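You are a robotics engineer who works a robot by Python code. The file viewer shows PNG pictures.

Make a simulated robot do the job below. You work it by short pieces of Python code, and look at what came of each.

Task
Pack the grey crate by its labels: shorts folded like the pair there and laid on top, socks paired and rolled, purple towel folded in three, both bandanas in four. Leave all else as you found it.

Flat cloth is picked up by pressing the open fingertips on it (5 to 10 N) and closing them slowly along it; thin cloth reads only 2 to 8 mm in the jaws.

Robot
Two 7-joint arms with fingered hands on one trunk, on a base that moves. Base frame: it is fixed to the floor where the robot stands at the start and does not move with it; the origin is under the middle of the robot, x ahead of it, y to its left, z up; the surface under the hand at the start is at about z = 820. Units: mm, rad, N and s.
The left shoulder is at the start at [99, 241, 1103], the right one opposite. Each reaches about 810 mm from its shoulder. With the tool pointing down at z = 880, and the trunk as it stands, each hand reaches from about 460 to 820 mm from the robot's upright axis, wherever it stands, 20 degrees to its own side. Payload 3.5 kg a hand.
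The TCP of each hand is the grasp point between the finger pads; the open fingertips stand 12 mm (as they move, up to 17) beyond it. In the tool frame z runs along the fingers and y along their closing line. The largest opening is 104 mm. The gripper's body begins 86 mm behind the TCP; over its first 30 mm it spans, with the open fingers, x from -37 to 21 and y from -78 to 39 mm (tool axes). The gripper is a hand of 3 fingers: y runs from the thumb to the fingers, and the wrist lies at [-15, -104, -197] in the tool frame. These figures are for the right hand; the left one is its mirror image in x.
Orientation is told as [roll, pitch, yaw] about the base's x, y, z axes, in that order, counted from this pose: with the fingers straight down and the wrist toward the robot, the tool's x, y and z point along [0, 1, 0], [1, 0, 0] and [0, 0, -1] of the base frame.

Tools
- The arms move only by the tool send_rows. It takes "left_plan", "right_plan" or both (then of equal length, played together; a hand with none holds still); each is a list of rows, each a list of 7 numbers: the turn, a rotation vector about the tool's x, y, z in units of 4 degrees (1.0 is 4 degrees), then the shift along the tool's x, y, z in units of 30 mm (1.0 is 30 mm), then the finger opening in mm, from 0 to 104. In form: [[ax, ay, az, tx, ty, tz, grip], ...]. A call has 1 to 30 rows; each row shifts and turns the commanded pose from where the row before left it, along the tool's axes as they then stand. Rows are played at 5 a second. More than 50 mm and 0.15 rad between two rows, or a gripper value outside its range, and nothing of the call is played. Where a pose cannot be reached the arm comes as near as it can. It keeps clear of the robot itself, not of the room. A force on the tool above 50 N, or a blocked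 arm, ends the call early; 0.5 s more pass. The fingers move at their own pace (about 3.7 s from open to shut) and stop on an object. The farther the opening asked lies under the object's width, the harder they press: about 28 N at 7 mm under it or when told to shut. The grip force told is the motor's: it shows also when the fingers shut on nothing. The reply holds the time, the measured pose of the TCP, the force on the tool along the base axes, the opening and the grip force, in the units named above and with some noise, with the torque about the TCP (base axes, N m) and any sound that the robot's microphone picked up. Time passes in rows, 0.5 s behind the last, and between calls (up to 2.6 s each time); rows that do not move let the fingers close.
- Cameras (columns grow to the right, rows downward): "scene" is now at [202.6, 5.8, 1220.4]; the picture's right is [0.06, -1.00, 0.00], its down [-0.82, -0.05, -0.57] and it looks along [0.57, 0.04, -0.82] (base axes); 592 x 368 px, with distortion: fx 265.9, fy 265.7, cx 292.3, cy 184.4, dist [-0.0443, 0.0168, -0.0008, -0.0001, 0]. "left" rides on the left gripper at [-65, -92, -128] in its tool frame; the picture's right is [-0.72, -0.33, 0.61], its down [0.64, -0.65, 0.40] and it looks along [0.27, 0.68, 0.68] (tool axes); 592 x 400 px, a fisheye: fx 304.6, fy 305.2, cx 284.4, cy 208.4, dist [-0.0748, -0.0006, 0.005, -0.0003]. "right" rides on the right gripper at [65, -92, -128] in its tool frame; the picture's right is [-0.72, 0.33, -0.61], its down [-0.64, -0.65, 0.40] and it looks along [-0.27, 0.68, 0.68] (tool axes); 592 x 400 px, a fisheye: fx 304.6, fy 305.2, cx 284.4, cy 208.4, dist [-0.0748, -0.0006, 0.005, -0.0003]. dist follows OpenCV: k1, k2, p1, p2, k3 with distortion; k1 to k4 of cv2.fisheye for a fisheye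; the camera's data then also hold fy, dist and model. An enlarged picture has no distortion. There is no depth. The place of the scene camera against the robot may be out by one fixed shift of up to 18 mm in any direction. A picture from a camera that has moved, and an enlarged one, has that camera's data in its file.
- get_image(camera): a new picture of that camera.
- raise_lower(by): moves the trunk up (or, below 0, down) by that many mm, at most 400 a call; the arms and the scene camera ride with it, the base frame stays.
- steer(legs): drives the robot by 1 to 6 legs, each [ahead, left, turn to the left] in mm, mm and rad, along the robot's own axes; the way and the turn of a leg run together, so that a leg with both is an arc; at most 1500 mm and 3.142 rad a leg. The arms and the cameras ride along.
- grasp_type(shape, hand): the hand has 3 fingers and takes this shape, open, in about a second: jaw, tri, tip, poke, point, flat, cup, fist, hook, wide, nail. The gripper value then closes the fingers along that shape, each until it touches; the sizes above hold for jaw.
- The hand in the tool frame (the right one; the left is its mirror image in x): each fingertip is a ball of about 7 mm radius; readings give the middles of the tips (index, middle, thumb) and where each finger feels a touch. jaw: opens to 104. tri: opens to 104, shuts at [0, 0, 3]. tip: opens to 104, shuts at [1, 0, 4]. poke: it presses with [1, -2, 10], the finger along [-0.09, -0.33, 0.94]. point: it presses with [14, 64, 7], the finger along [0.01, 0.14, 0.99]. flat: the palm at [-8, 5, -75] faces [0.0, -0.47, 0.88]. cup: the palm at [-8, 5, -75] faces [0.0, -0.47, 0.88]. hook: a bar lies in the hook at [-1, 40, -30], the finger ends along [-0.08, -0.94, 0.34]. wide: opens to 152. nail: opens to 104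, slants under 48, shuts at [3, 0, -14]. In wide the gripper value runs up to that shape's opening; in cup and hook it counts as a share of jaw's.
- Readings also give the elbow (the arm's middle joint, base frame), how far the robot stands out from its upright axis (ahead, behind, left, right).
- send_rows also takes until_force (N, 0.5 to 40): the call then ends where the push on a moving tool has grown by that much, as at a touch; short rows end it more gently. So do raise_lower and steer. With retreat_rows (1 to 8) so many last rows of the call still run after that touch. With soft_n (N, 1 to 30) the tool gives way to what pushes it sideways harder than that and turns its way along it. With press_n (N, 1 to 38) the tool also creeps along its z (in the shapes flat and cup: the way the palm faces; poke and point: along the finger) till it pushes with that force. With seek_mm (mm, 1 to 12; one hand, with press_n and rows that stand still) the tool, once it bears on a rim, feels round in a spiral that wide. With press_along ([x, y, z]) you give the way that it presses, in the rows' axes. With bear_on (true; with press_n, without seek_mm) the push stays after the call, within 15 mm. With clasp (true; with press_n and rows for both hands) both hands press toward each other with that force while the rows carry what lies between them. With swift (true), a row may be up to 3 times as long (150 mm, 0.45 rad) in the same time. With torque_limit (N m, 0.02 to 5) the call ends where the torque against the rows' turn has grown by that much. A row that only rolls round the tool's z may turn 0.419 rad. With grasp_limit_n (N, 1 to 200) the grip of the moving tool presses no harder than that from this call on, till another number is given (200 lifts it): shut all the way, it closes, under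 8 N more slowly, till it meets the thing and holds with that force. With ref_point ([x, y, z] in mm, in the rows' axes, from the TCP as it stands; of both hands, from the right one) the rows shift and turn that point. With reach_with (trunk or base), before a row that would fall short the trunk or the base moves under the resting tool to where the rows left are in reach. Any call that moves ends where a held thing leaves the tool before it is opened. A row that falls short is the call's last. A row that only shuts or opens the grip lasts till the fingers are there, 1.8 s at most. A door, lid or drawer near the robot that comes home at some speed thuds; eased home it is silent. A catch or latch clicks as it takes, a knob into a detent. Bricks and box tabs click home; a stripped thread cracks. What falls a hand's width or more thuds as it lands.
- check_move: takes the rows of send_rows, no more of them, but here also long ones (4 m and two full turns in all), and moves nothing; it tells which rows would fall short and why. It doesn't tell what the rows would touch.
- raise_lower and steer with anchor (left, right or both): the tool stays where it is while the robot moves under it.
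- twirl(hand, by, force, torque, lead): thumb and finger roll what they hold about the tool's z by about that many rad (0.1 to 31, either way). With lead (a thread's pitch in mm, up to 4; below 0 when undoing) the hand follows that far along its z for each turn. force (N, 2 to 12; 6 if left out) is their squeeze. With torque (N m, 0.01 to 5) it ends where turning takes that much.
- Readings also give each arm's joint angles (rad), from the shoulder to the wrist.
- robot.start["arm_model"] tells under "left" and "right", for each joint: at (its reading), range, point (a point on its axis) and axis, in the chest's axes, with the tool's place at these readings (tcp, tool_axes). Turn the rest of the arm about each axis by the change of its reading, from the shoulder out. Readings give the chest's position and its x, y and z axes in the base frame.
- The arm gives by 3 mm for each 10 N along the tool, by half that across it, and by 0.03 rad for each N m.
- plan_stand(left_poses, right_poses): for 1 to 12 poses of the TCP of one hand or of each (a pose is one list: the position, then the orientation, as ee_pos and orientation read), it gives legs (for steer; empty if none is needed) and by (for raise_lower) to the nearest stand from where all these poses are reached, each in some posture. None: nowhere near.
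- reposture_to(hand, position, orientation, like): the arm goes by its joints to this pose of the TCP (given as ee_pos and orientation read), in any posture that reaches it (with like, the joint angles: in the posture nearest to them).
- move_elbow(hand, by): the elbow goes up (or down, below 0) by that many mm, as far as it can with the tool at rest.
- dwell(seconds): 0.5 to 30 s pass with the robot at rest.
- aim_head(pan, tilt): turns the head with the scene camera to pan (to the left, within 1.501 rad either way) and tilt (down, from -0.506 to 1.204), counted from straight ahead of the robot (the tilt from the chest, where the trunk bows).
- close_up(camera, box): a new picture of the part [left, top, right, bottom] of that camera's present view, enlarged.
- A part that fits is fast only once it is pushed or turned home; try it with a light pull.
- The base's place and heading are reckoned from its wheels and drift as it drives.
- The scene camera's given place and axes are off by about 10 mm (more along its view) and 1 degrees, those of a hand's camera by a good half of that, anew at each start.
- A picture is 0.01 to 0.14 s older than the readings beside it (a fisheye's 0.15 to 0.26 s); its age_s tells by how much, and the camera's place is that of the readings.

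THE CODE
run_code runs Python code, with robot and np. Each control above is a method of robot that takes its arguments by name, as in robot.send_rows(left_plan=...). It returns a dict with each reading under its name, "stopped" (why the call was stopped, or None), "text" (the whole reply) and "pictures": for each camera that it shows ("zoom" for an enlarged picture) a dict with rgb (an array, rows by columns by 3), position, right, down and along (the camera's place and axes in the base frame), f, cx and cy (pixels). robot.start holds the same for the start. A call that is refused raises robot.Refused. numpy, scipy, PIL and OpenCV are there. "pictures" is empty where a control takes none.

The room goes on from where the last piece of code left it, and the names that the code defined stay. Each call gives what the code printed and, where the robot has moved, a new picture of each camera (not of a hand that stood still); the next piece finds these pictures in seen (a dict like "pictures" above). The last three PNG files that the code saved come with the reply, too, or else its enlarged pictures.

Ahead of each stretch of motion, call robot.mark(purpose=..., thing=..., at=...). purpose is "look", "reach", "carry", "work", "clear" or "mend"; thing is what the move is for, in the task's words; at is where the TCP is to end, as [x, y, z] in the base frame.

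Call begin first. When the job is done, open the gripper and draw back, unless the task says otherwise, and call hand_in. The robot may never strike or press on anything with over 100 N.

Request:
begin()

```text
The code runs in /workdir/runs/start0.
clock: 0.0
left_ee_pos: [497.1, 269.3, 1054.1]
left_orientation: [0.004, 0.003, -0.002]
left_force: [0.0, 0.0, 0.0]
left_ft_torque: [0.0, 0.0, 0.0]
left_width: 103.6
left_gripper_force: 0.0
left_shape: jaw
left_fingertips: [[-6.5, 57.8, 3.1], [10.6, 58.6, 4.7], [0.0, -59.0, 1.8]]
left_joint angles: [1.817, 1.077, -1.042, 2.126, 1.316, -1.693, 0.953]
left_elbow: [263.0, 494.0, 1120.9]
right_ee_pos: [521.6, -193.0, 1047.9]
right_orientation: [0.002, 0.0, 0.002]
right_force: [0.0, 0.0, 0.0]
right_ft_torque: [0.0, 0.0, 0.0]
right_width: 103.6
right_gripper_force: 0.1
right_shape: jaw
right_fingertips: [[5.6, 58.3, 2.9], [-11.2, 59.7, 3.4], [-0.1, -58.8, 1.2]]
right_joint angles: [1.887, 0.834, -1.175, 2.053, 1.237, -1.707, 1.121]
right_elbow: [319.0, -446.0, 1135.0]
trunk travel left (down, up): [-201.0, 553.0]
robot x, y, heading: [3.9, 2.2, 0.001]
stands out: [600.0, 240.0, 570.0, 520.0]
chest position: [79.3, -0.0, 1107.2]
chest axes: [[0.9755, 0.0, -0.2201], [0.0, 1.0, 0.0], [0.2201, 0.0, 0.9755]]
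head pan, tilt: [0.065, 0.965]
at 0 s; pictures: scene, right, left
```

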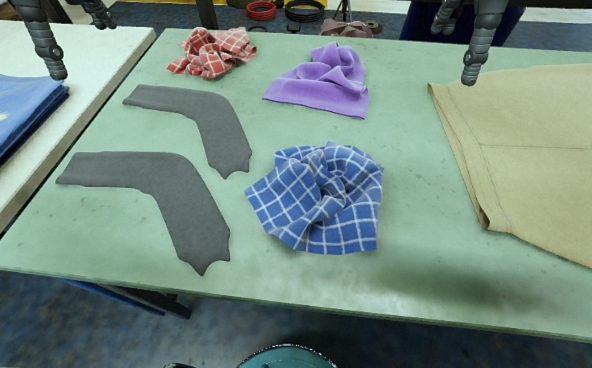

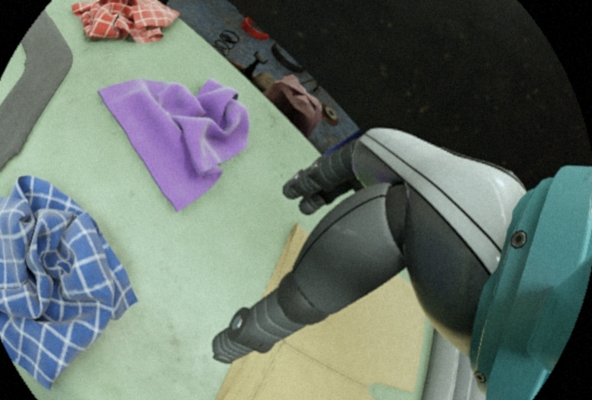

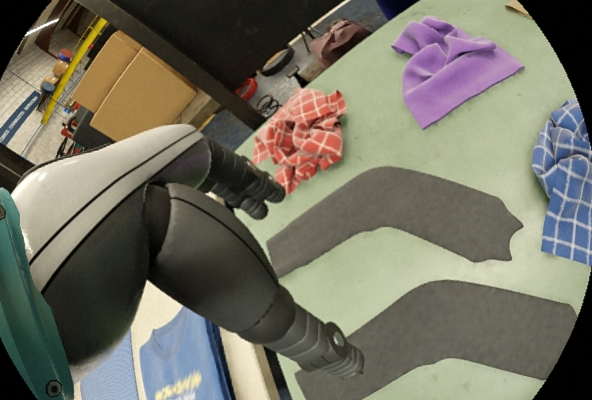

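```python
import numpy as np, cv2, json
from PIL import Image
print(robot.start.keys())
for k,v in robot.start.items():
    if k not in('pictures','text'): print(k, v)
print({k:(v if k!='rgb' else v.shape) for k,v in robot.start['pictures']['scene'].items()})
def save(p,name,scale=2):
    im=Image.fromarray(p['rgb'] if isinstance(p,dict) else p)
    if scale!=1: im=im.resize((int(im.width*scale),int(im.height*scale)),Image.LANCZOS)
    im.save(name)
robot.mark(purpose="look",thing="grey crate",at=[521.6,-193,1047.9])
r=robot.aim_head(pan=-0.8,tilt=0.8)
print(r['text'])
pR=robot.get_image(camera='scene')['pictures']['scene']
save(pR,'R.png')
r=robot.aim_head(pan=0.9,tilt=0.8)
pL=robot.get_image(camera='scene')['pictures']['scene']
save(pL,'L.png')
```

```text
dict_keys(['stopped', 'text', 'clock', 'left_ee_pos', 'left_orientation', 'left_force', 'left_ft_torque', 'left_width', 'left_gripper_force', 'left_shape', 'left_fingertips', 'left_joint angles', 'left_elbow', 'right_ee_pos', 'right_orientation', 'right_force', 'right_ft_torque', 'right_width', 'right_gripper_force', 'right_shape', 'right_fingertips', 'right_joint angles', 'right_elbow', 'trunk travel left (down, up)', 'robot x, y, heading', 'stands out', 'chest position', 'chest axes', 'head pan, tilt', 'pictures', 'arm_model'])
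stopped None
clock 0.0
left_ee_pos [497.1, 269.3, 1054.1]
left_orientation [0.004, 0.003, -0.002]
left_force [0.0, 0.0, 0.0]
left_ft_torque [0.0, 0.0, 0.0]
left_width 103.6
left_gripper_force 0.0
left_shape jaw
left_fingertips [[-6.5, 57.8, 3.1], [10.6, 58.6, 4.7], [0.0, -59.0, 1.8]]
left_joint angles [1.817, 1.077, -1.042, 2.126, 1.316, -1.693, 0.953]
left_elbow [263.0, 494.0, 1120.9]
right_ee_pos [521.6, -193.0, 1047.9]
right_orientation [0.002, 0.0, 0.002]
right_force [0.0, 0.0, 0.0]
right_ft_torque [0.0, 0.0, 0.0]
right_width 103.6
right_gripper_force 0.1
right_shape jaw
right_fingertips [[5.6, 58.3, 2.9], [-11.2, 59.7, 3.4], [-0.1, -58.8, 1.2]]
right_joint angles [1.887, 0.834, -1.175, 2.053, 1.237, -1.707, 1.121]
right_elbow [319.0, -446.0, 1135.0]
trunk travel left (down, up) [-201.0, 553.0]
robot x, y, heading [3.9, 2.2, 0.001]
stands out [600.0, 240.0, 570.0, 520.0]
chest position [79.3, -0.0, 1107.2]
chest axes [[0.9755, 0.0, -0.2201], [0.0, 1.0, 0.0], [0.2201, 0.0, 0.9755]]
head pan, tilt [0.065, 0.965]
arm_model {'left': {'at': [1.81776, 1.07704, -1.04179, 2.12529, 1.31685, -1.69349, 0.95347], 'range': [[-1.15192, 2.96706], [-0.40143, 2.56563], [-2.56563, 2.56563], [0.03491, 2.51327], [-2.86234, 2.86234], [-2.00713, 2.00713], [-3.00197, 3.00197]], 'point': [[20.0, 173.5, 0.0], [20.0, 240.5, 0.0], [61.6, 320.2, 10.5], [176.2, 494.4, 54.3], [221.7, 437.4, 113.1], [274.7, 283.8, 210.2], [316.5, 283.9, 174.5]], 'axis': [[0.0, -1.0, 0.0], [-0.2444, 0.0, 0.9697], [-0.4595, -0.8806, -0.1158], [0.642, -0.2392, -0.7285], [-0.2799, 0.8114, -0.5131], [-0.5296, -0.5763, -0.6224], [-0.7604, -0.0025, 0.6494]], 'slides': [False, False, False, False, False, False, False], 'tcp': [419.3, 269.3, 40.2], 'tool_axes': [[0.0001, 1.0, 0.004], [0.9763, -0.001, 0.2165], [0.2165, 0.0039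, -0.9763]]}, 'right': {'at': [1.8874, 0.83444, -1.17373, 2.05216, 1.23726, -1.70763, 1.1212], 'range': [[-1.15192, 2.96706], [-0.40143, 2.56563], [-2.56563, 2.56563], [0.03491, 2.51327], [-2.86234, 2.86234], [-2.00713, 2.00713], [-3.00197, 3.00197]], 'point': [[20.0, -173.5, 0.0], [20.0, -240.5, 0.0], [77.8, -307.6, 18.9], [227.7, -446.2, 79.7], [266.4, -377.3, 129.9], [299.3, -208.5, 209.0], [341.2, -208.4, 173.4]], 'axis': [[0.0, -1.0, 0.0], [0.3113, 0.0, -0.9503], [0.6383, -0.7409, 0.2091], [-0.5593, -0.2597, 0.7872], [0.1734, 0.892, 0.4175], [0.5829, -0.4346, 0.6865], [0.7628, 0.0015, -0.6467]], 'slides': [False, False, False, False, False, False, False], 'tcp': [444.5, -193.0, 39.6], 'tool_axes': [[-0.0012, 1.0, 0.0009], [0.9755, 0.001, 0.22], [0.22, 0.0012, -0.9755]]}}
{'position': array([ 202.6,    5.8, 1220.4]), 'right': array([ 0.0639, -0.998 ,  0.    ]), 'down': array([-0.8207, -0.0526, -0.5689]), 'along': array([ 0.5677,  0.0364, -0.8224]), 'f': 265.9, 'cx': 292.3, 'cy': 184.4, 'fy': 265.7, 'dist': array([-0.0443,  0.0168, -0.0008, -0.0001,  0.    ]), 'model': 'radial', 'age_s': 0.047, 'rgb': (368, 592, 3)}
clock: 1.6
left_ee_pos: [497.2, 269.3, 1054.1]
left_orientation: [0.004, 0.003, -0.002]
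left_force: [0.1, -0.1, 0.0]
left_ft_torque: [0.01, 0.01, 0.01]
left_width: 103.6
left_gripper_force: 0.2
left_shape: jaw
left_fingertips: [[-6.5, 57.8, 3.1], [10.6, 58.6, 4.7], [0.0, -59.0, 1.8]]
left_joint angles: [1.817, 1.077, -1.042, 2.126, 1.316, -1.693, 0.953]
left_elbow: [263.0, 494.0, 1120.9]
right_ee_pos: [521.6, -193.0, 1047.9]
right_orientation: [0.002, 0.0, 0.002]
right_force: [-0.2, 0.0, 0.1]
right_ft_torque: [0.0, -0.02, 0.0]
right_width: 103.6
right_gripper_force: 0.0
right_shape: jaw
right_fingertips: [[5.6, 58.3, 2.9], [-11.2, 59.7, 3.4], [-0.1, -58.8, 1.2]]
right_joint angles: [1.887, 0.834, -1.175, 2.053, 1.237, -1.707, 1.121]
right_elbow: [319.0, -446.0, 1135.0]
trunk travel left (down, up): [-201.0, 553.0]
robot x, y, heading: [3.9, 2.2, 0.001]
stands out: [600.0, 240.0, 570.0, 520.0]
chest position: [79.3, -0.0, 1107.2]
chest axes: [[0.9755, 0.0, -0.2201], [0.0, 1.0, 0.0], [0.2201, 0.0, 0.9755]]
head pan, tilt: [-0.798, 0.799]
at 4 s; pictures: scene, R.png, L.png
```

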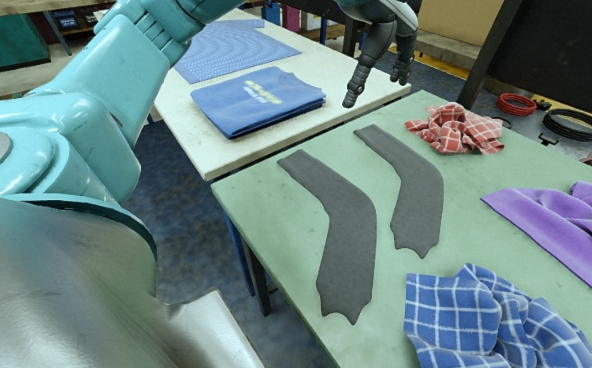

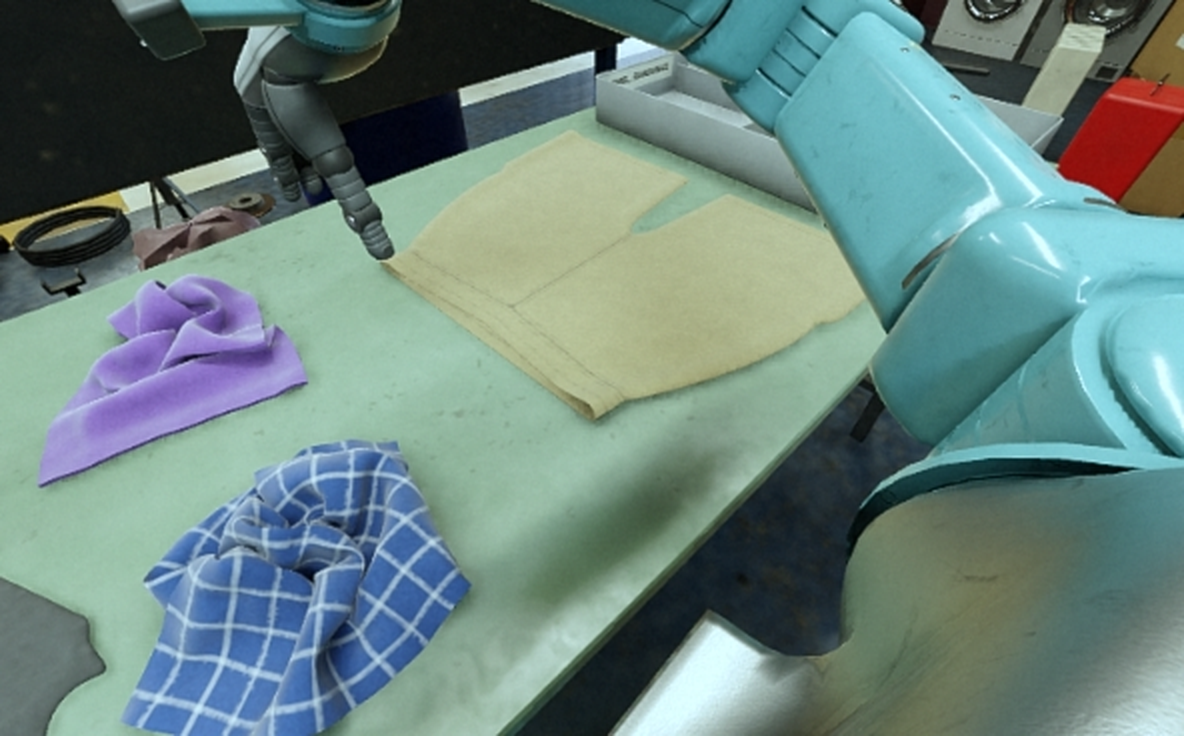

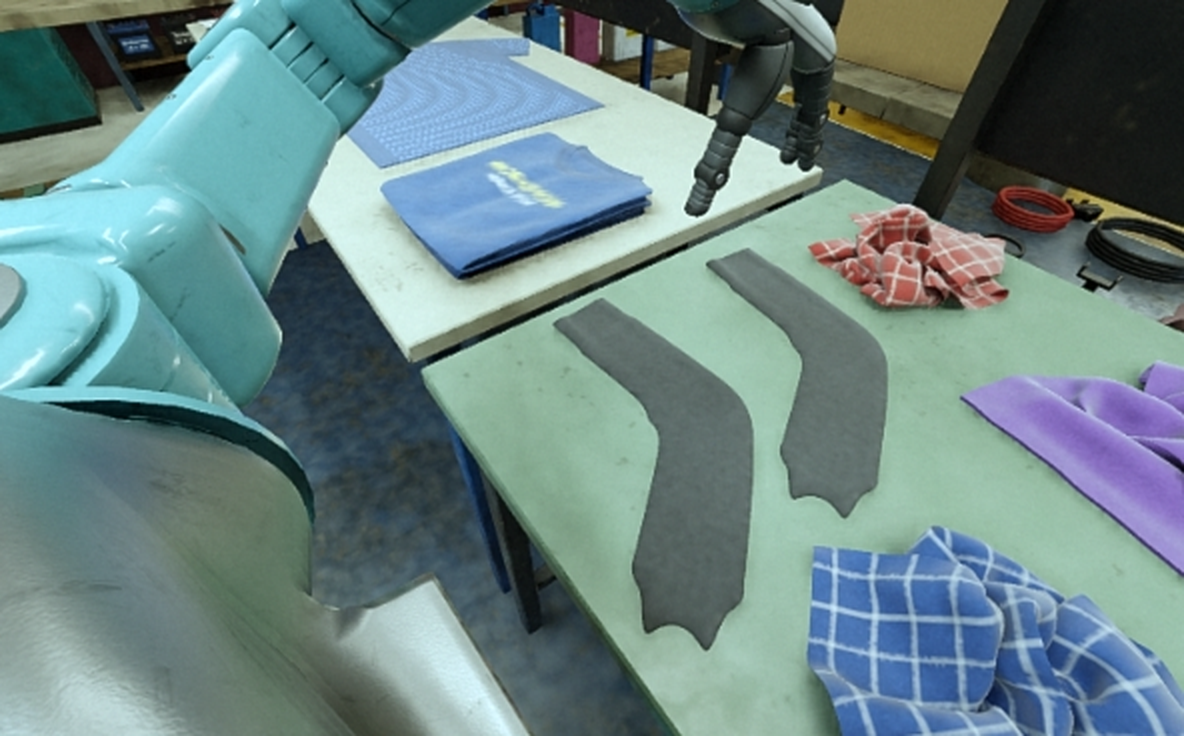

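```python
from scipy.spatial.transform import Rotation as Rot
def cam_R(p): return np.array([p['right'],p['down'],p['along']]).T
def project(p,P):
    P=np.atleast_2d(np.asarray(P,float))
    X=(P-p['position'])@cam_R(p)
    x=X[:,0]/X[:,2]; y=X[:,1]/X[:,2]
    fx=p['f']; fy=p.get('fy',fx); m=p.get('model',None); d=p.get('dist',None)
    if m is None or d is None:
        u,v=x,y
    elif m=='radial':
        r2=x*x+y*y; k=1+d[0]*r2+d[1]*r2**2+d[4]*r2**3
        u=x*k+2*d[2]*x*y+d[3]*(r2+2*x*x); v=y*k+d[2]*(r2+2*y*y)+2*d[3]*x*y
    else:
        rr=np.hypot(X[:,0],X[:,1]); th=np.arctan2(rr,X[:,2])
        td=th*(1+d[0]*th**2+d[1]*th**4+d[2]*th**6+d[3]*th**8)
        u=td*X[:,0]/np.maximum(rr,1e-9); v=td*X[:,1]/np.maximum(rr,1e-9)
    uv=np.stack([fx*u+p['cx'],fy*v+p['cy']],1)
    uv[X[:,2]<=1]=-1e4
    return uv
def ray(p,uv):
    uv=np.atleast_2d(np.asarray(uv,float))
    fx=p['f']; fy=p.get('fy',fx); m=p.get('model',None); d=p.get('dist',None)
    K=np.array([[fx,0,p['cx']],[0,fy,p['cy']],[0,0,1.]])
    if m is None or d is None:
        n=np.stack([(uv[:,0]-p['cx'])/fx,(uv[:,1]-p['cy'])/fy],1)
    elif m=='radial':
        n=cv2.undistortPointsIter(uv[:,None,:],K,np.array(d),None,None,(3,50,1e-9))[:,0]
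    else:
        n=cv2.fisheye.undistortPoints(uv[:,None,:],K,np.array(d))[:,0]
    D=np.c_[n,np.ones(len(n))]@cam_R(p).T
    return D/np.linalg.norm(D,axis=1)[:,None]
def onplane(p,uv,z):
    D=ray(p,uv); t=(z-p['position'][2])/D[:,2]
    return p['position']+D*t[:,None]
def ortho(p,xr,yr,z,s=1.0,grid=50,name=None,marks=None):
    # image: up = +x, left = +y ; s px per mm
    H=int((xr[1]-xr[0])*s); W=int((yr[1]-yr[0])*s)
    xs=xr[1]-(np.arange(H)+0.5)/s; ys=yr[1]-(np.arange(W)+0.5)/s
    X,Y=np.meshgrid(xs,ys,indexing='ij')
    uv=project(p,np.c_[X.ravel(),Y.ravel(),np.full(X.size,z)]).reshape(H,W,2).astype(np.float32)
    im=cv2.remap(np.ascontiguousarray(p['rgb']),uv[...,0],uv[...,1],cv2.INTER_CUBIC)
    raw=im.copy()
    if grid:
        ov=im.copy()
        for x in np.arange(np.ceil(xr[0]/grid)*grid,xr[1],grid):
            r=int((xr[1]-x)*s); cv2.line(ov,(0,r),(W,r),(255,255,255),1)
        for y in np.arange(np.ceil(yr[0]/grid)*grid,yr[1],grid):
            c=int((yr[1]-y)*s); cv2.line(ov,(c,0),(c,H),(255,255,255),1)
        im=cv2.addWeighted(im,0.72,ov,0.28,0)
        for x in np.arange(np.ceil(xr[0]/grid)*grid,xr[1],grid):
            r=int((xr[1]-x)*s); cv2.putText(im,str(int(x)),(2,r-2),0,0.4,(255,255,0),1)
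        for y in np.arange(np.ceil(yr[0]/grid)*grid,yr[1],grid):
            c=int((yr[1]-y)*s); cv2.putText(im,str(int(y)),(c+2,12),0,0.4,(255,255,0),1)
    if marks is not None:
        for m in marks:
            cv2.circle(im,(int((yr[1]-m[1])*s),int((xr[1]-m[0])*s)),4,(255,0,0),1)
    if name: Image.fromarray(im).save(name)
    return im if name else raw
p0=robot.start['pictures']['scene']
ortho(p0,(150,950),(-700,600),820,1.0,name='o0.png')
ortho(pR,(150,950),(-1300,100),820,1.0,name='oR.png')
ortho(pL,(150,950),(-100,1200),820,1.0,name='oL.png')
```

```text
at 4 s; pictures: o0.png, oR.png, oL.png
```

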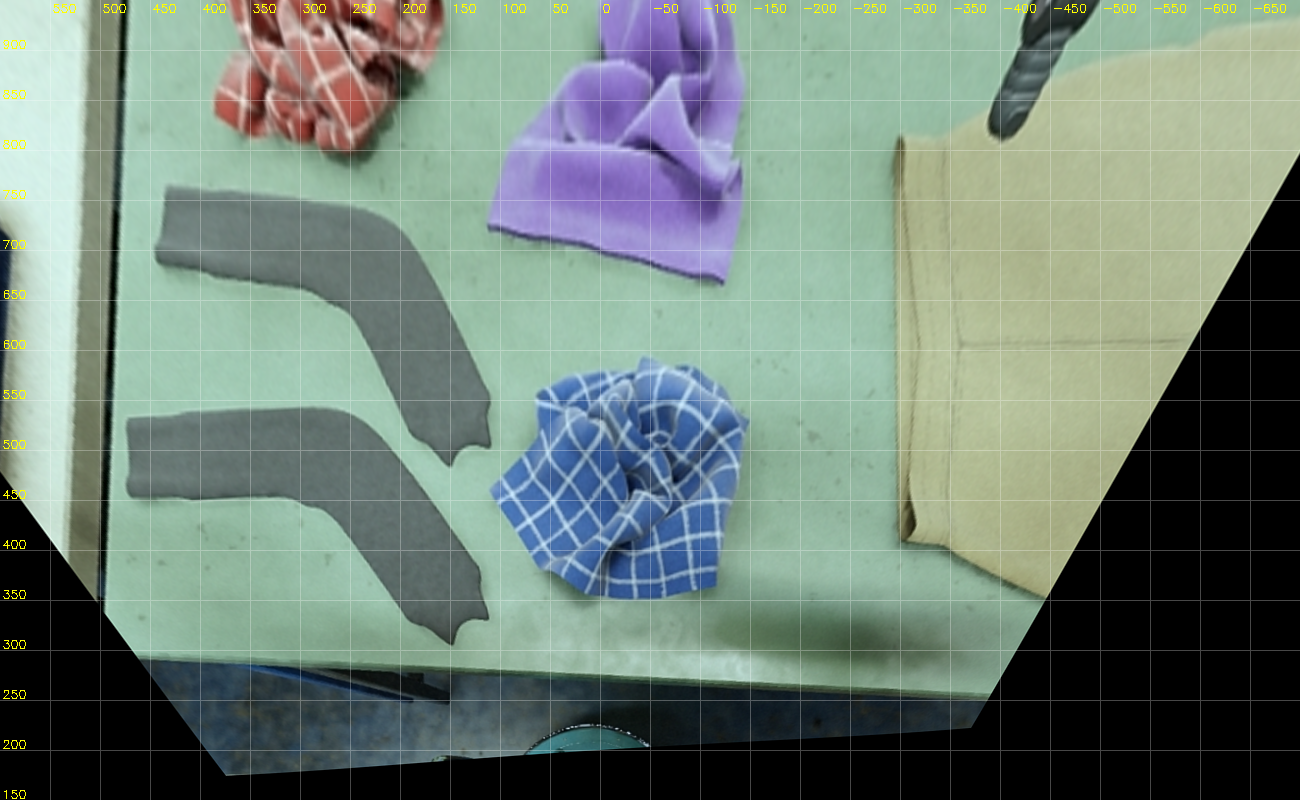

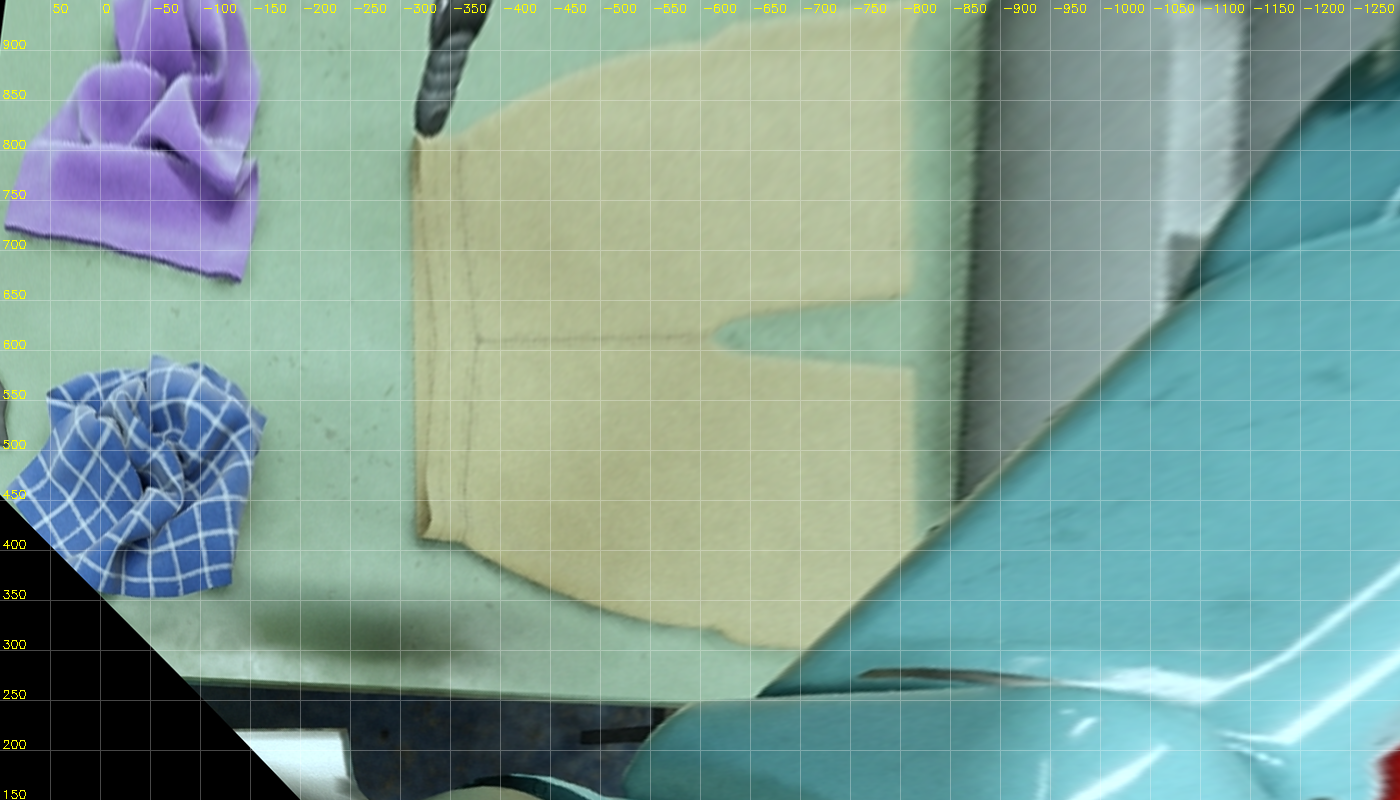

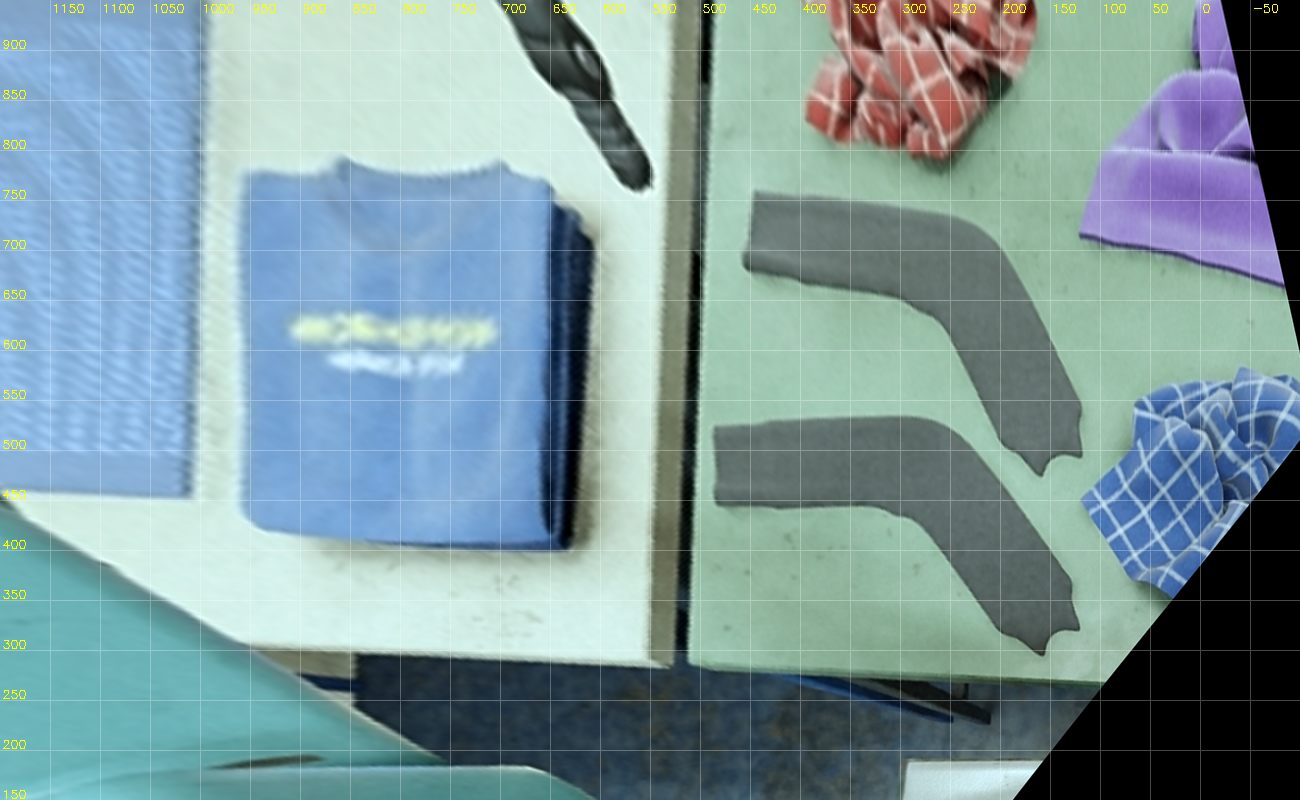

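```python
import pickle
LOG=[]
def R_of(o):
    R0=np.array([[0,1,0],[1,0,0],[0,0,-1.]]).T
    return Rot.from_euler('xyz',o).as_matrix()@R0
def ori_of(R):
    R0=np.array([[0,1,0],[1,0,0],[0,0,-1.]]).T
    return Rot.from_matrix(R@R0.T).as_euler('xyz')
def tips(r,h):
    return np.array(r[h+'_ee_pos'])+np.array(r[h+'_fingertips'])@R_of(r[h+'_orientation']).T
st=r
print(project(pL,tips(st,'left')))
z1=robot.close_up(camera='scene',box=[320,40,440,120])
print(z1['text']); 
zp=z1['pictures']['zoom']; print({k:(v if k!='rgb' else v.shape) for k,v in zp.items()})
im=zp['rgb'].copy()
for u,v in project(zp,tips(st,'left')): cv2.circle(im,(int(u),int(v)),3,(255,0,0),1)
save(im,'a.png',1.5)
zL_tips=zp
im=cv2.resize(p0['rgb'],None,fx=2,fy=2,interpolation=cv2.INTER_CUBIC)
for h in('left','right'):
    for u,v in project(p0,tips(robot.start,h)): cv2.circle(im,(int(2*u+.5),int(2*v+.5)),3,(255,0,0),1)
save(im,'b.png',1)
im=cv2.resize(pR['rgb'],None,fx=2,fy=2,interpolation=cv2.INTER_CUBIC)
for u,v in project(pR,tips(robot.start,'right')): cv2.circle(im,(int(2*u+.5),int(2*v+.5)),3,(255,0,0),1)
save(im,'c.png',1)
for p in (p0,pR,pL): print(p['position'],p['along'])
```

```text
[[414.26412951  91.25216261]
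 [404.69030025  87.90690183]
 [359.41117525 113.32850183]]
4.51 times; it has an f, cx and cy of its own
{'position': array([ 176.6,   81.3, 1236.7]), 'right': array([ 0.7841, -0.6207,  0.    ]), 'down': array([-0.4448, -0.5619, -0.6974]), 'along': array([ 0.4329,  0.5468, -0.7167]), 'f': 1199.4, 'cx': -106.9, 'cy': 664.6, 'age_s': 0.045, 'rgb': (373, 592, 3)}
[ 202.6    5.8 1220.4] [ 0.5677  0.0364 -0.8224]
[ 184.6  -74.3 1236.6] [ 0.487  -0.4991 -0.7167]
[ 176.6   81.3 1236.7] [ 0.4329  0.5468 -0.7167]
at 4 s; pictures: a.png, b.png, c.png
```

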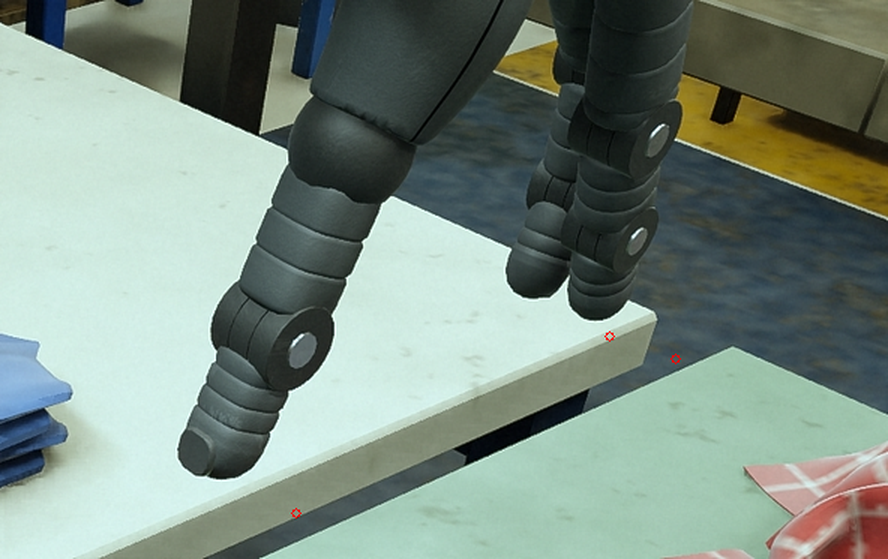

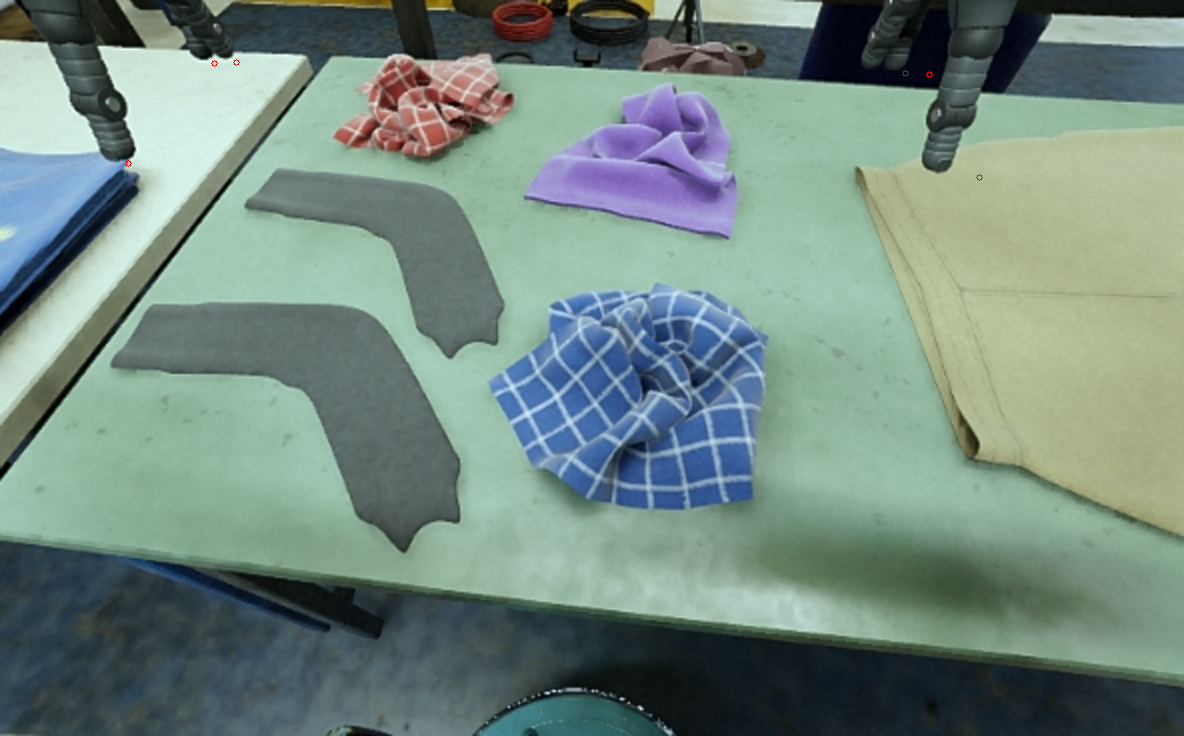

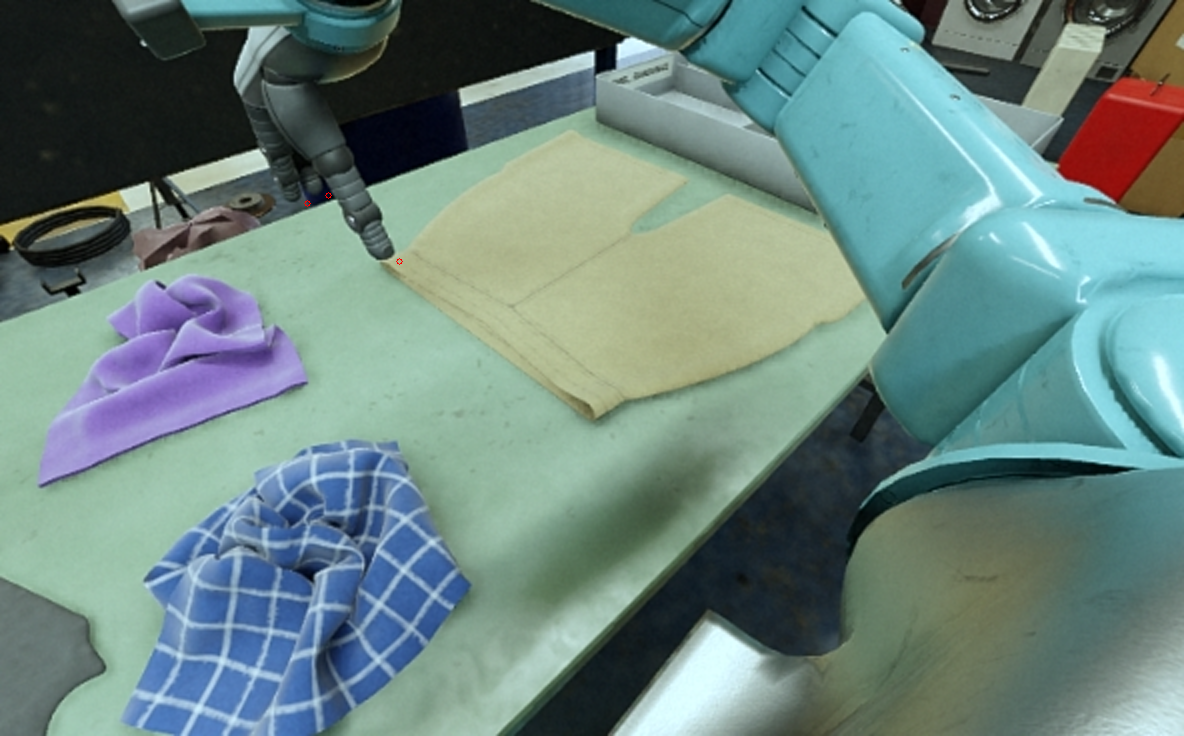

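```python
hp={}
for h in('left','right'):
    p=robot.get_image(camera=h)['pictures'][h]; hp[h]=p
    im=cv2.resize(p['rgb'],None,fx=2.5,fy=2.5,interpolation=cv2.INTER_CUBIC)
    for u,v in project(p,tips(st,h)): cv2.circle(im,(int(2.5*u+.75),int(2.5*v+.75)),3,(255,0,0),1)
    save(im,h+'.png',1)
    print(project(p,tips(st,h))*2.5+.75)
a=ortho(hp['left'],(250,1050),(-300,550),820,0.9,name='x.png'); b=ortho(hp['right'],(250,1050),(-500,350),820,0.9,name='x.png')
save(np.hstack([a,b]),'x.png',1)
```

```text
[[671.09785743 495.29627352]
 [631.18798551 535.56275481]
 [824.83738856 904.95140219]]
[[756.1792493  493.39028723]
 [797.97055839 529.78684683]
 [602.948425   898.12871989]]
at 4 s; pictures: left.png, right.png, x.png
```

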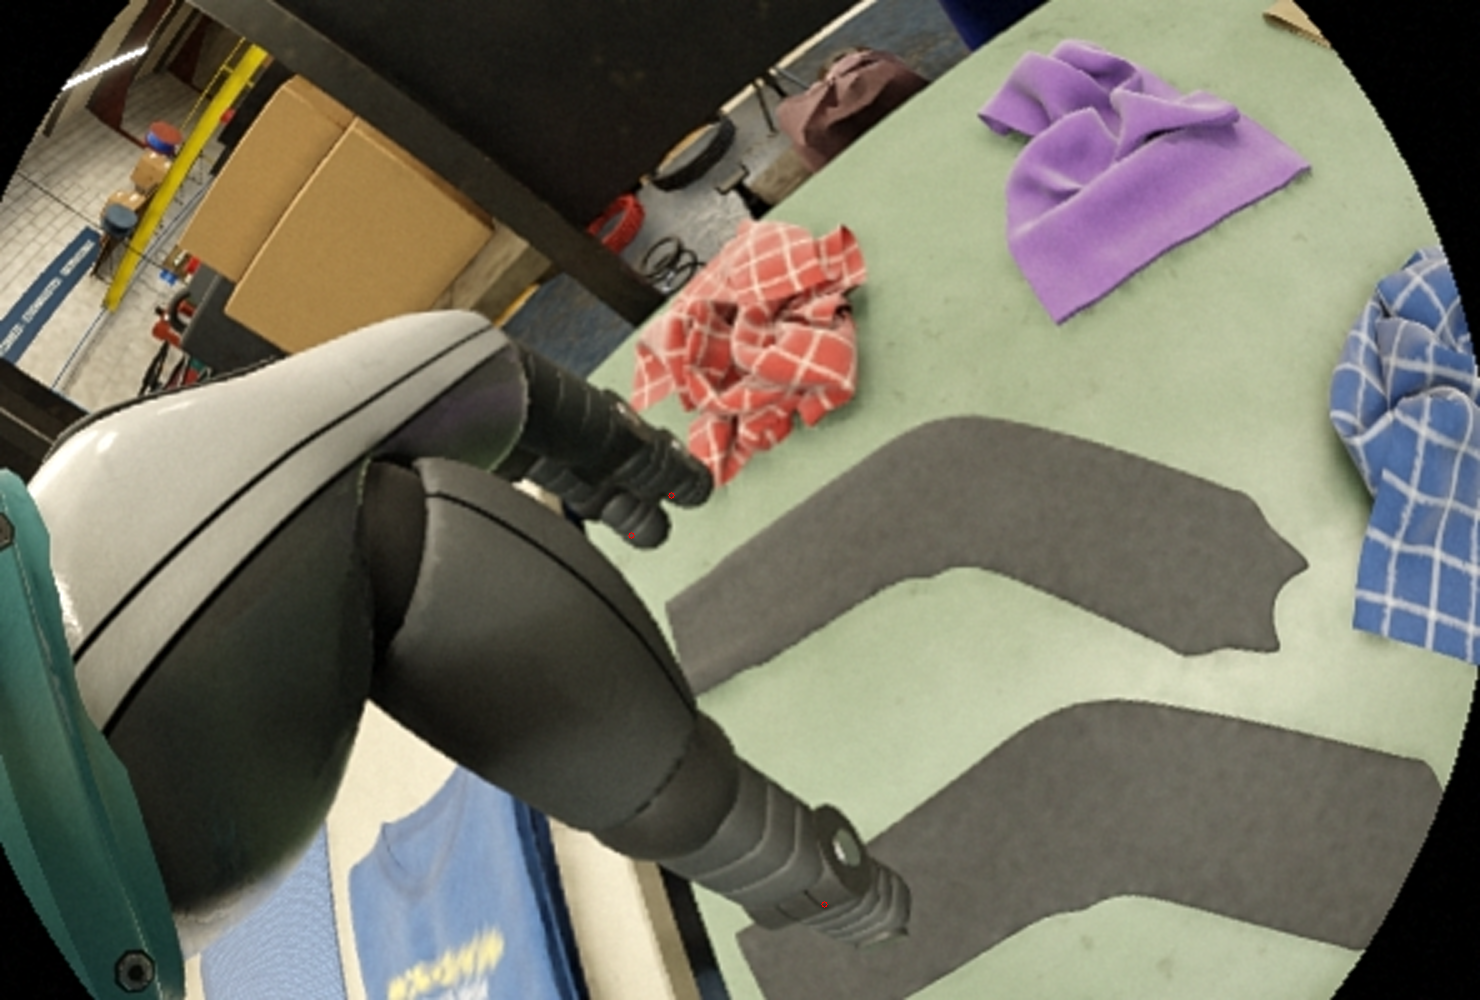

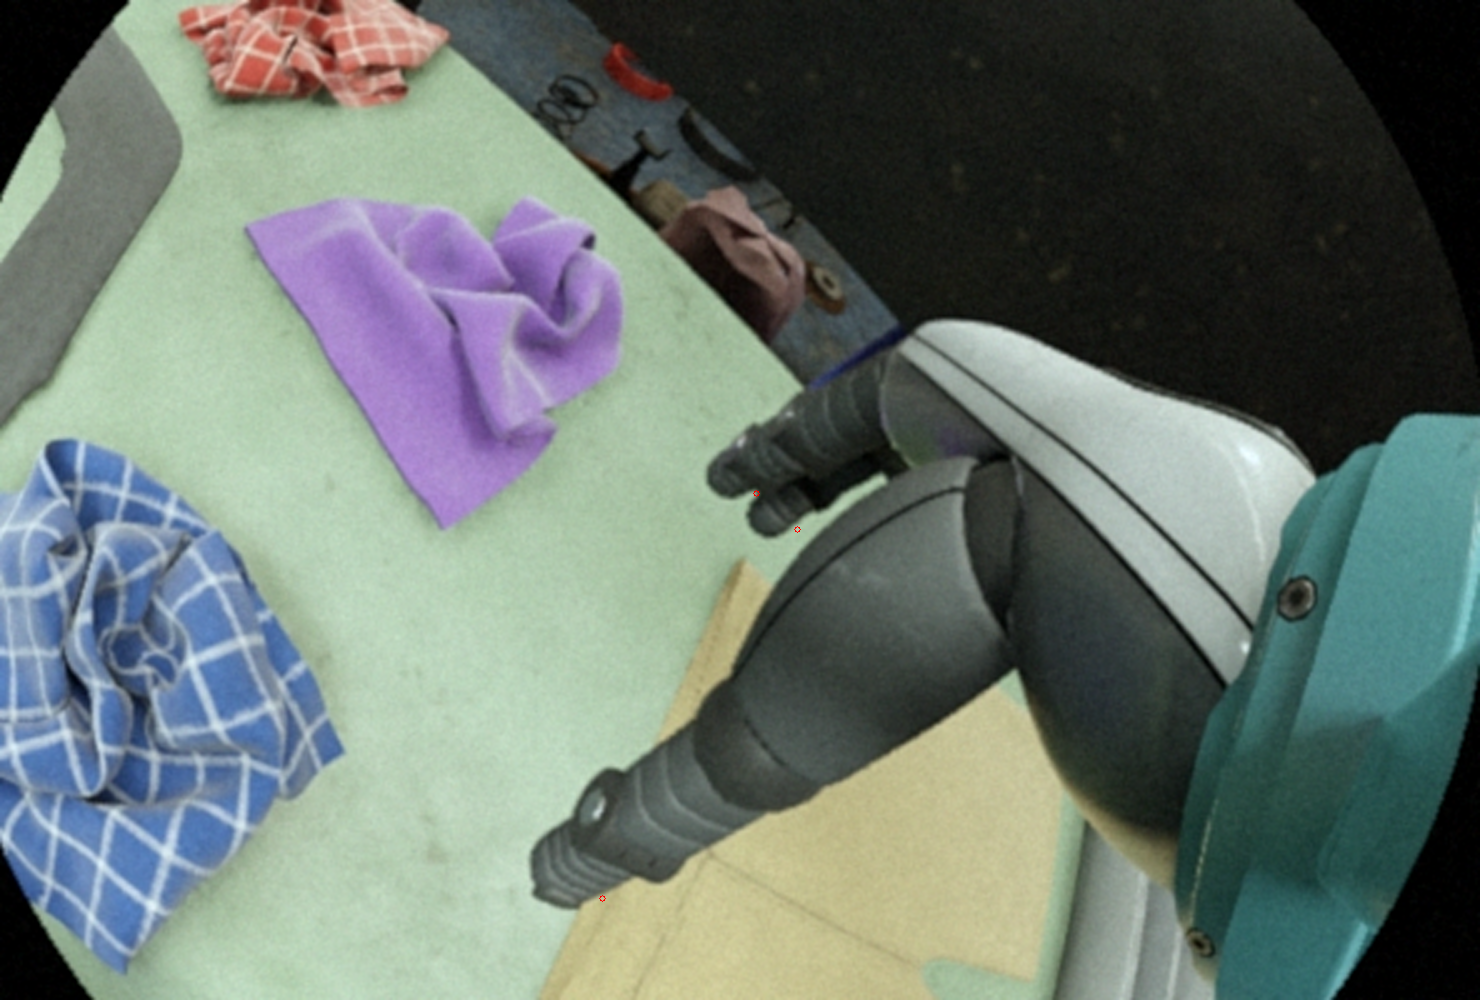

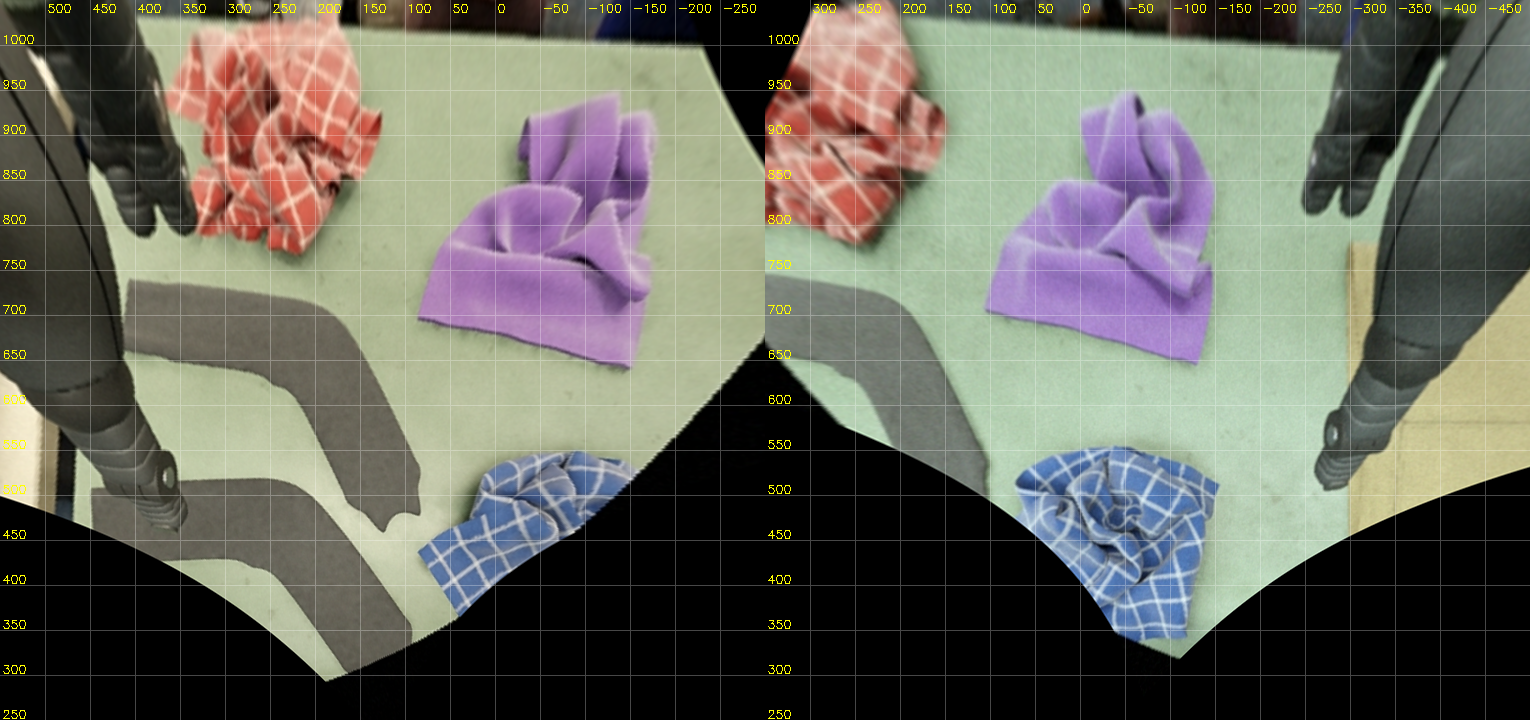

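```python
from scipy.optimize import least_squares
def corr(p,par,heading=0.0):
    q=dict(p); R=cam_R(p); 
    R2=R@Rot.from_rotvec(par[:3]).as_matrix()
    pos=np.array(p['position'])+R@par[3:6]
    if len(par)>6: pos=pos+Rot.from_euler('z',heading).apply(par[6:9])
    q['position']=pos; q['right'],q['down'],q['along']=R2.T
    return q
V={'p0':(p0,'s',2,0.),'pR':(pR,'s',2,0.),'pL':(pL,'s',2,0.),'zL':(zL_tips,'s',1.5,0.),'l':(hp['left'],'l',2.5,0.),'r':(hp['right'],'r',2.5,0.)}
PT={'A':dict(p0=(526,198),pR=(38,486),pL=(962,397),l=(1060,323),r=(247,229)),
'B':dict(p0=(730,237),pR=(307,382),l=(1311,167),r=(445,528)),
'C':dict(p0=(489,383),pL=(815,547),l=(1353,628)),
'D':dict(p0=(752,498),pR=(470,585),r=(126,974)),
'E':dict(p0=(768,337),pR=(397,443),r=(344,752)),
'F':dict(p0=(451,358),pL=(844,518),l=(1277,651)),
'F2':dict(p0=(497,343),pL=(877,487),l=(1308,566)),
'G':dict(p0=(277,169),pL=(748,249),l=(667,605)),
'H':dict(p0=(149,305),pL=(603,298),l=(737,933)),
'I':dict(p0=(857,167),pR=(382,262),r=(745,561),l=(1264,14)),
'J':dict(p0=(972,459),pR=(596,420)),
'K':dict(p0=(404,552),pL=(707,650)),
'L':dict(p0=(331,57),pL=(845,180),zL=(734,347)),
'M':dict(p0=(962,290),pR=(510,305),r=(708,850))}
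HT={'A':3,'B':3,'C':2,'D':2,'E':2,'F':2,'F2':2,'G':3,'H':3,'I':8,'J':5,'K':2,'L':0,'M':5}
tl=tips(st,'left'); tr=tips(st,'right')
KN=[('zL',tl[0],(600,288)),('zL',tl[1],(538,265)),('zL',tl[2],(218,441)),
('p0',tl[0],(219,46)),('p0',tl[1],(200,47)),('p0',tl[2],(116,145)),('p0',tr[0],(873,57)),('p0',tr[1],(898,58)),('p0',tr[2],(939,156)),
('pR',tr[0],(290,189)),('pR',tr[1],(313,186)),('pR',tr[2],(379,245)),
('l',tl[0],(688,482)),('l',tl[1],(643,522)),('l',tl[2],(872,905)),('r',tr[0],(733,474)),('r',tr[1],(773,512)),('r',tr[2],(567,868))]
def fit(V,PT,HT,KN,ztab_prior=(820,10),verbose=True):
    names=list(PT)
    def px(v,uv): s=V[v][2]; return (np.array(uv,float)+.5)/s-.5
    x0=[0]*21+[820]
    for n in names:
        v=list(PT[n])[0]; x0+=list(onplane(V[v][0],px(v,PT[n][v]),820)[0])
    def cams(x):
        P={'s':x[:9],'l':x[9:15],'r':x[15:21]}
        return {k:corr(v[0],P[v[1]],v[3]) for k,v in V.items()}
    def res(x,det=False):
        C=cams(x); o=[]; D=[]
        for i,n in enumerate(names):
            X=x[22+3*i:25+3*i]
            for v,uv in PT[n].items():
                e=(project(C[v],X)[0]-px(v,uv))*280/C[v]['f']; o+=list(e/0.6); D.append((n,v,e.round(1)))
            if HT.get(n) is not None: o.append((X[2]-x[21]-HT[n])/2.5)
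        for v,X,uv in KN:
            e=(project(C[v],X)[0]-px(v,uv))*280/C[v]['f']; o+=list(e/(1.0 if V[v][1]=='s' else 2.5)); D.append(('tip',v,e.round(1)))
        o+=list(x[:3]/0.015)+list(x[3:6]/np.array([7,7,10]))+list(x[6:9]/9)
        for k in(9,15): o+=list(x[k:k+3]/0.009)+list(x[k+3:k+6]/5)
        o.append((x[21]-ztab_prior[0])/ztab_prior[1])
        return D if det else np.array(o)
    s=least_squares(res,np.array(x0,float),loss='soft_l1',x_scale='jac')
    x=s.x
    if verbose:
        print('scene',x[:9].round(4),'\nleft',x[9:15].round(4),'\nright',x[15:21].round(4),'\nztab',x[21])
        print([d for d in res(x,True) if np.abs(d[2]).max()>0.9])
        for i,n in enumerate(names): print(n,x[22+3*i:25+3*i].round(1))
    return {'scene':x[:9],'left':x[9:15],'right':x[15:21],'z':x[21]}
np.set_printoptions(suppress=True,precision=3,linewidth=160)
CAL=fit(V,PT,HT,KN)
```

```text
scene [ -0.003   0.004   0.007   6.878   7.938 -13.322  -3.267  -6.326  -6.957] 
left [ 0.004 -0.001 -0.001 -5.454  2.232  4.584] 
right [-0.007  0.012 -0.012  4.365  3.634 -3.908] 
ztab 819.8870320900983
[('D', 'r', array([ 0.1, -1.3])), ('F', 'pL', array([-25.6, -10.3])), ('F2', 'pL', array([-15.3,  15.1])), ('F2', 'l', array([-0.2, -1. ])), ('K', 'p0', array([12.7, -0.2])), ('K', 'pL', array([-20.8,  -0.2])), ('tip', 'zL', array([ 1.4, -1. ])), ('tip', 'p0', array([1.4, 1.3])), ('tip', 'p0', array([-0.1,  1.5])), ('tip', 'p0', array([ 0.6, -1.2])), ('tip', 'pR', array([0.3, 1.2])), ('tip', 'pR', array([-1.1, -1.4])), ('tip', 'l', array([1.3, 2.7])), ('tip', 'l', array([2.6, 3.3])), ('tip', 'l', array([-5.1,  0.9])), ('tip', 'r', array([ 1.2, -0.8]))]
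A [698.9  90.3 822. ]
B [ 642.7 -142.2  823. ]
C [440.1  92.3 820.4]
D [ 341.7 -129.7  827.2]
E [ 508.1 -166.4  818.7]
F [463.4 130.6 821.7]
F2 [482.1  91.1 825. ]
G [739.9 409.  822.6]
H [511.2 450.2 823.8]
I [ 776.7 -314.3  826.4]
J [ 385.  -316.5  824.4]
K [288.2 113.4 823.5]
L [1037.8  441.5  820.1]
M [ 579.2 -373.1  824.5]
at 4 s; pictures: none, as the robot has not moved
```

```python
PT['F']['pL']=(792,497); PT['F2']['pL']=(844,518); PT['K']['pL']=(646,632)
PT['K2']=dict(p0=(459,521),pL=(707,650)); HT['K2']=2
CAL=fit(V,PT,HT,KN)
ZT=820.
def cal(p,cam,heading=None):
    if heading is None: heading=st['robot x, y, heading'][2]
    return corr(p,CAL[cam],heading)
a=ortho(cal(p0,'scene'),(200,1100),(-500,550),821,1.0,name='a.png')
b=ortho(cal(pR,'scene'),(200,1100),(-1300,100),821,1.0,name='b.png')
print(onplane(cal(p0,'scene'),np.array([[0,540],[600,610],[1184,678]])/2,820))
print(onplane(cal(pR,'scene'),np.array([[500,735],[865,368]])/2,820))
```

```text
scene [-0.006  0.001  0.004  8.001 10.639 -9.923 -2.408 -7.503 -1.936] 
left [ 0.002 -0.001 -0.002 -5.743  2.695  5.449] 
right [-0.004  0.009 -0.014  4.743  4.203 -3.458] 
ztab 818.8069148409022
[('D', 'r', array([ 0.1, -1. ])), ('H', 'p0', array([ 1. , -0.2])), ('M', 'p0', array([-1. , -0.8])), ('tip', 'zL', array([ 0.8, -1.2])), ('tip', 'p0', array([1.5, 0.9])), ('tip', 'p0', array([0. , 1.1])), ('tip', 'pR', array([0.5, 1.2])), ('tip', 'pR', array([-0.8, -1.3])), ('tip', 'l', array([1.5, 1.5])), ('tip', 'l', array([2.7, 2.1])), ('tip', 'l', array([-4.5,  0.4]))]
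A [698.6  91.2 821.7]
B [ 643.4 -141.7  822. ]
C [440.7  92.1 819.2]
D [ 341.7 -130.4  827.7]
E [ 508.3 -166.4  818.5]
F [463.3 132.1 821.4]
F2 [481.9  91.4 821.3]
G [739.  410.  821.7]
H [510.6 451.2 822.4]
I [ 777.9 -313.5  825.3]
J [ 386.3 -317.7  823.6]
K [286.4 130.9 820.8]
L [1035.6  443.1  819.2]
M [ 580.5 -372.8  823.6]
K2 [312.2  94.1 821. ]
[[ 273.444  444.381  820.   ]
 [ 255.48   -16.665  820.   ]
 [ 234.061 -406.352  820.   ]]
[[ 251.373  -83.576  820.   ]
 [ 224.592 -576.358  820.   ]]
at 4 s; pictures: a.png, b.png
```

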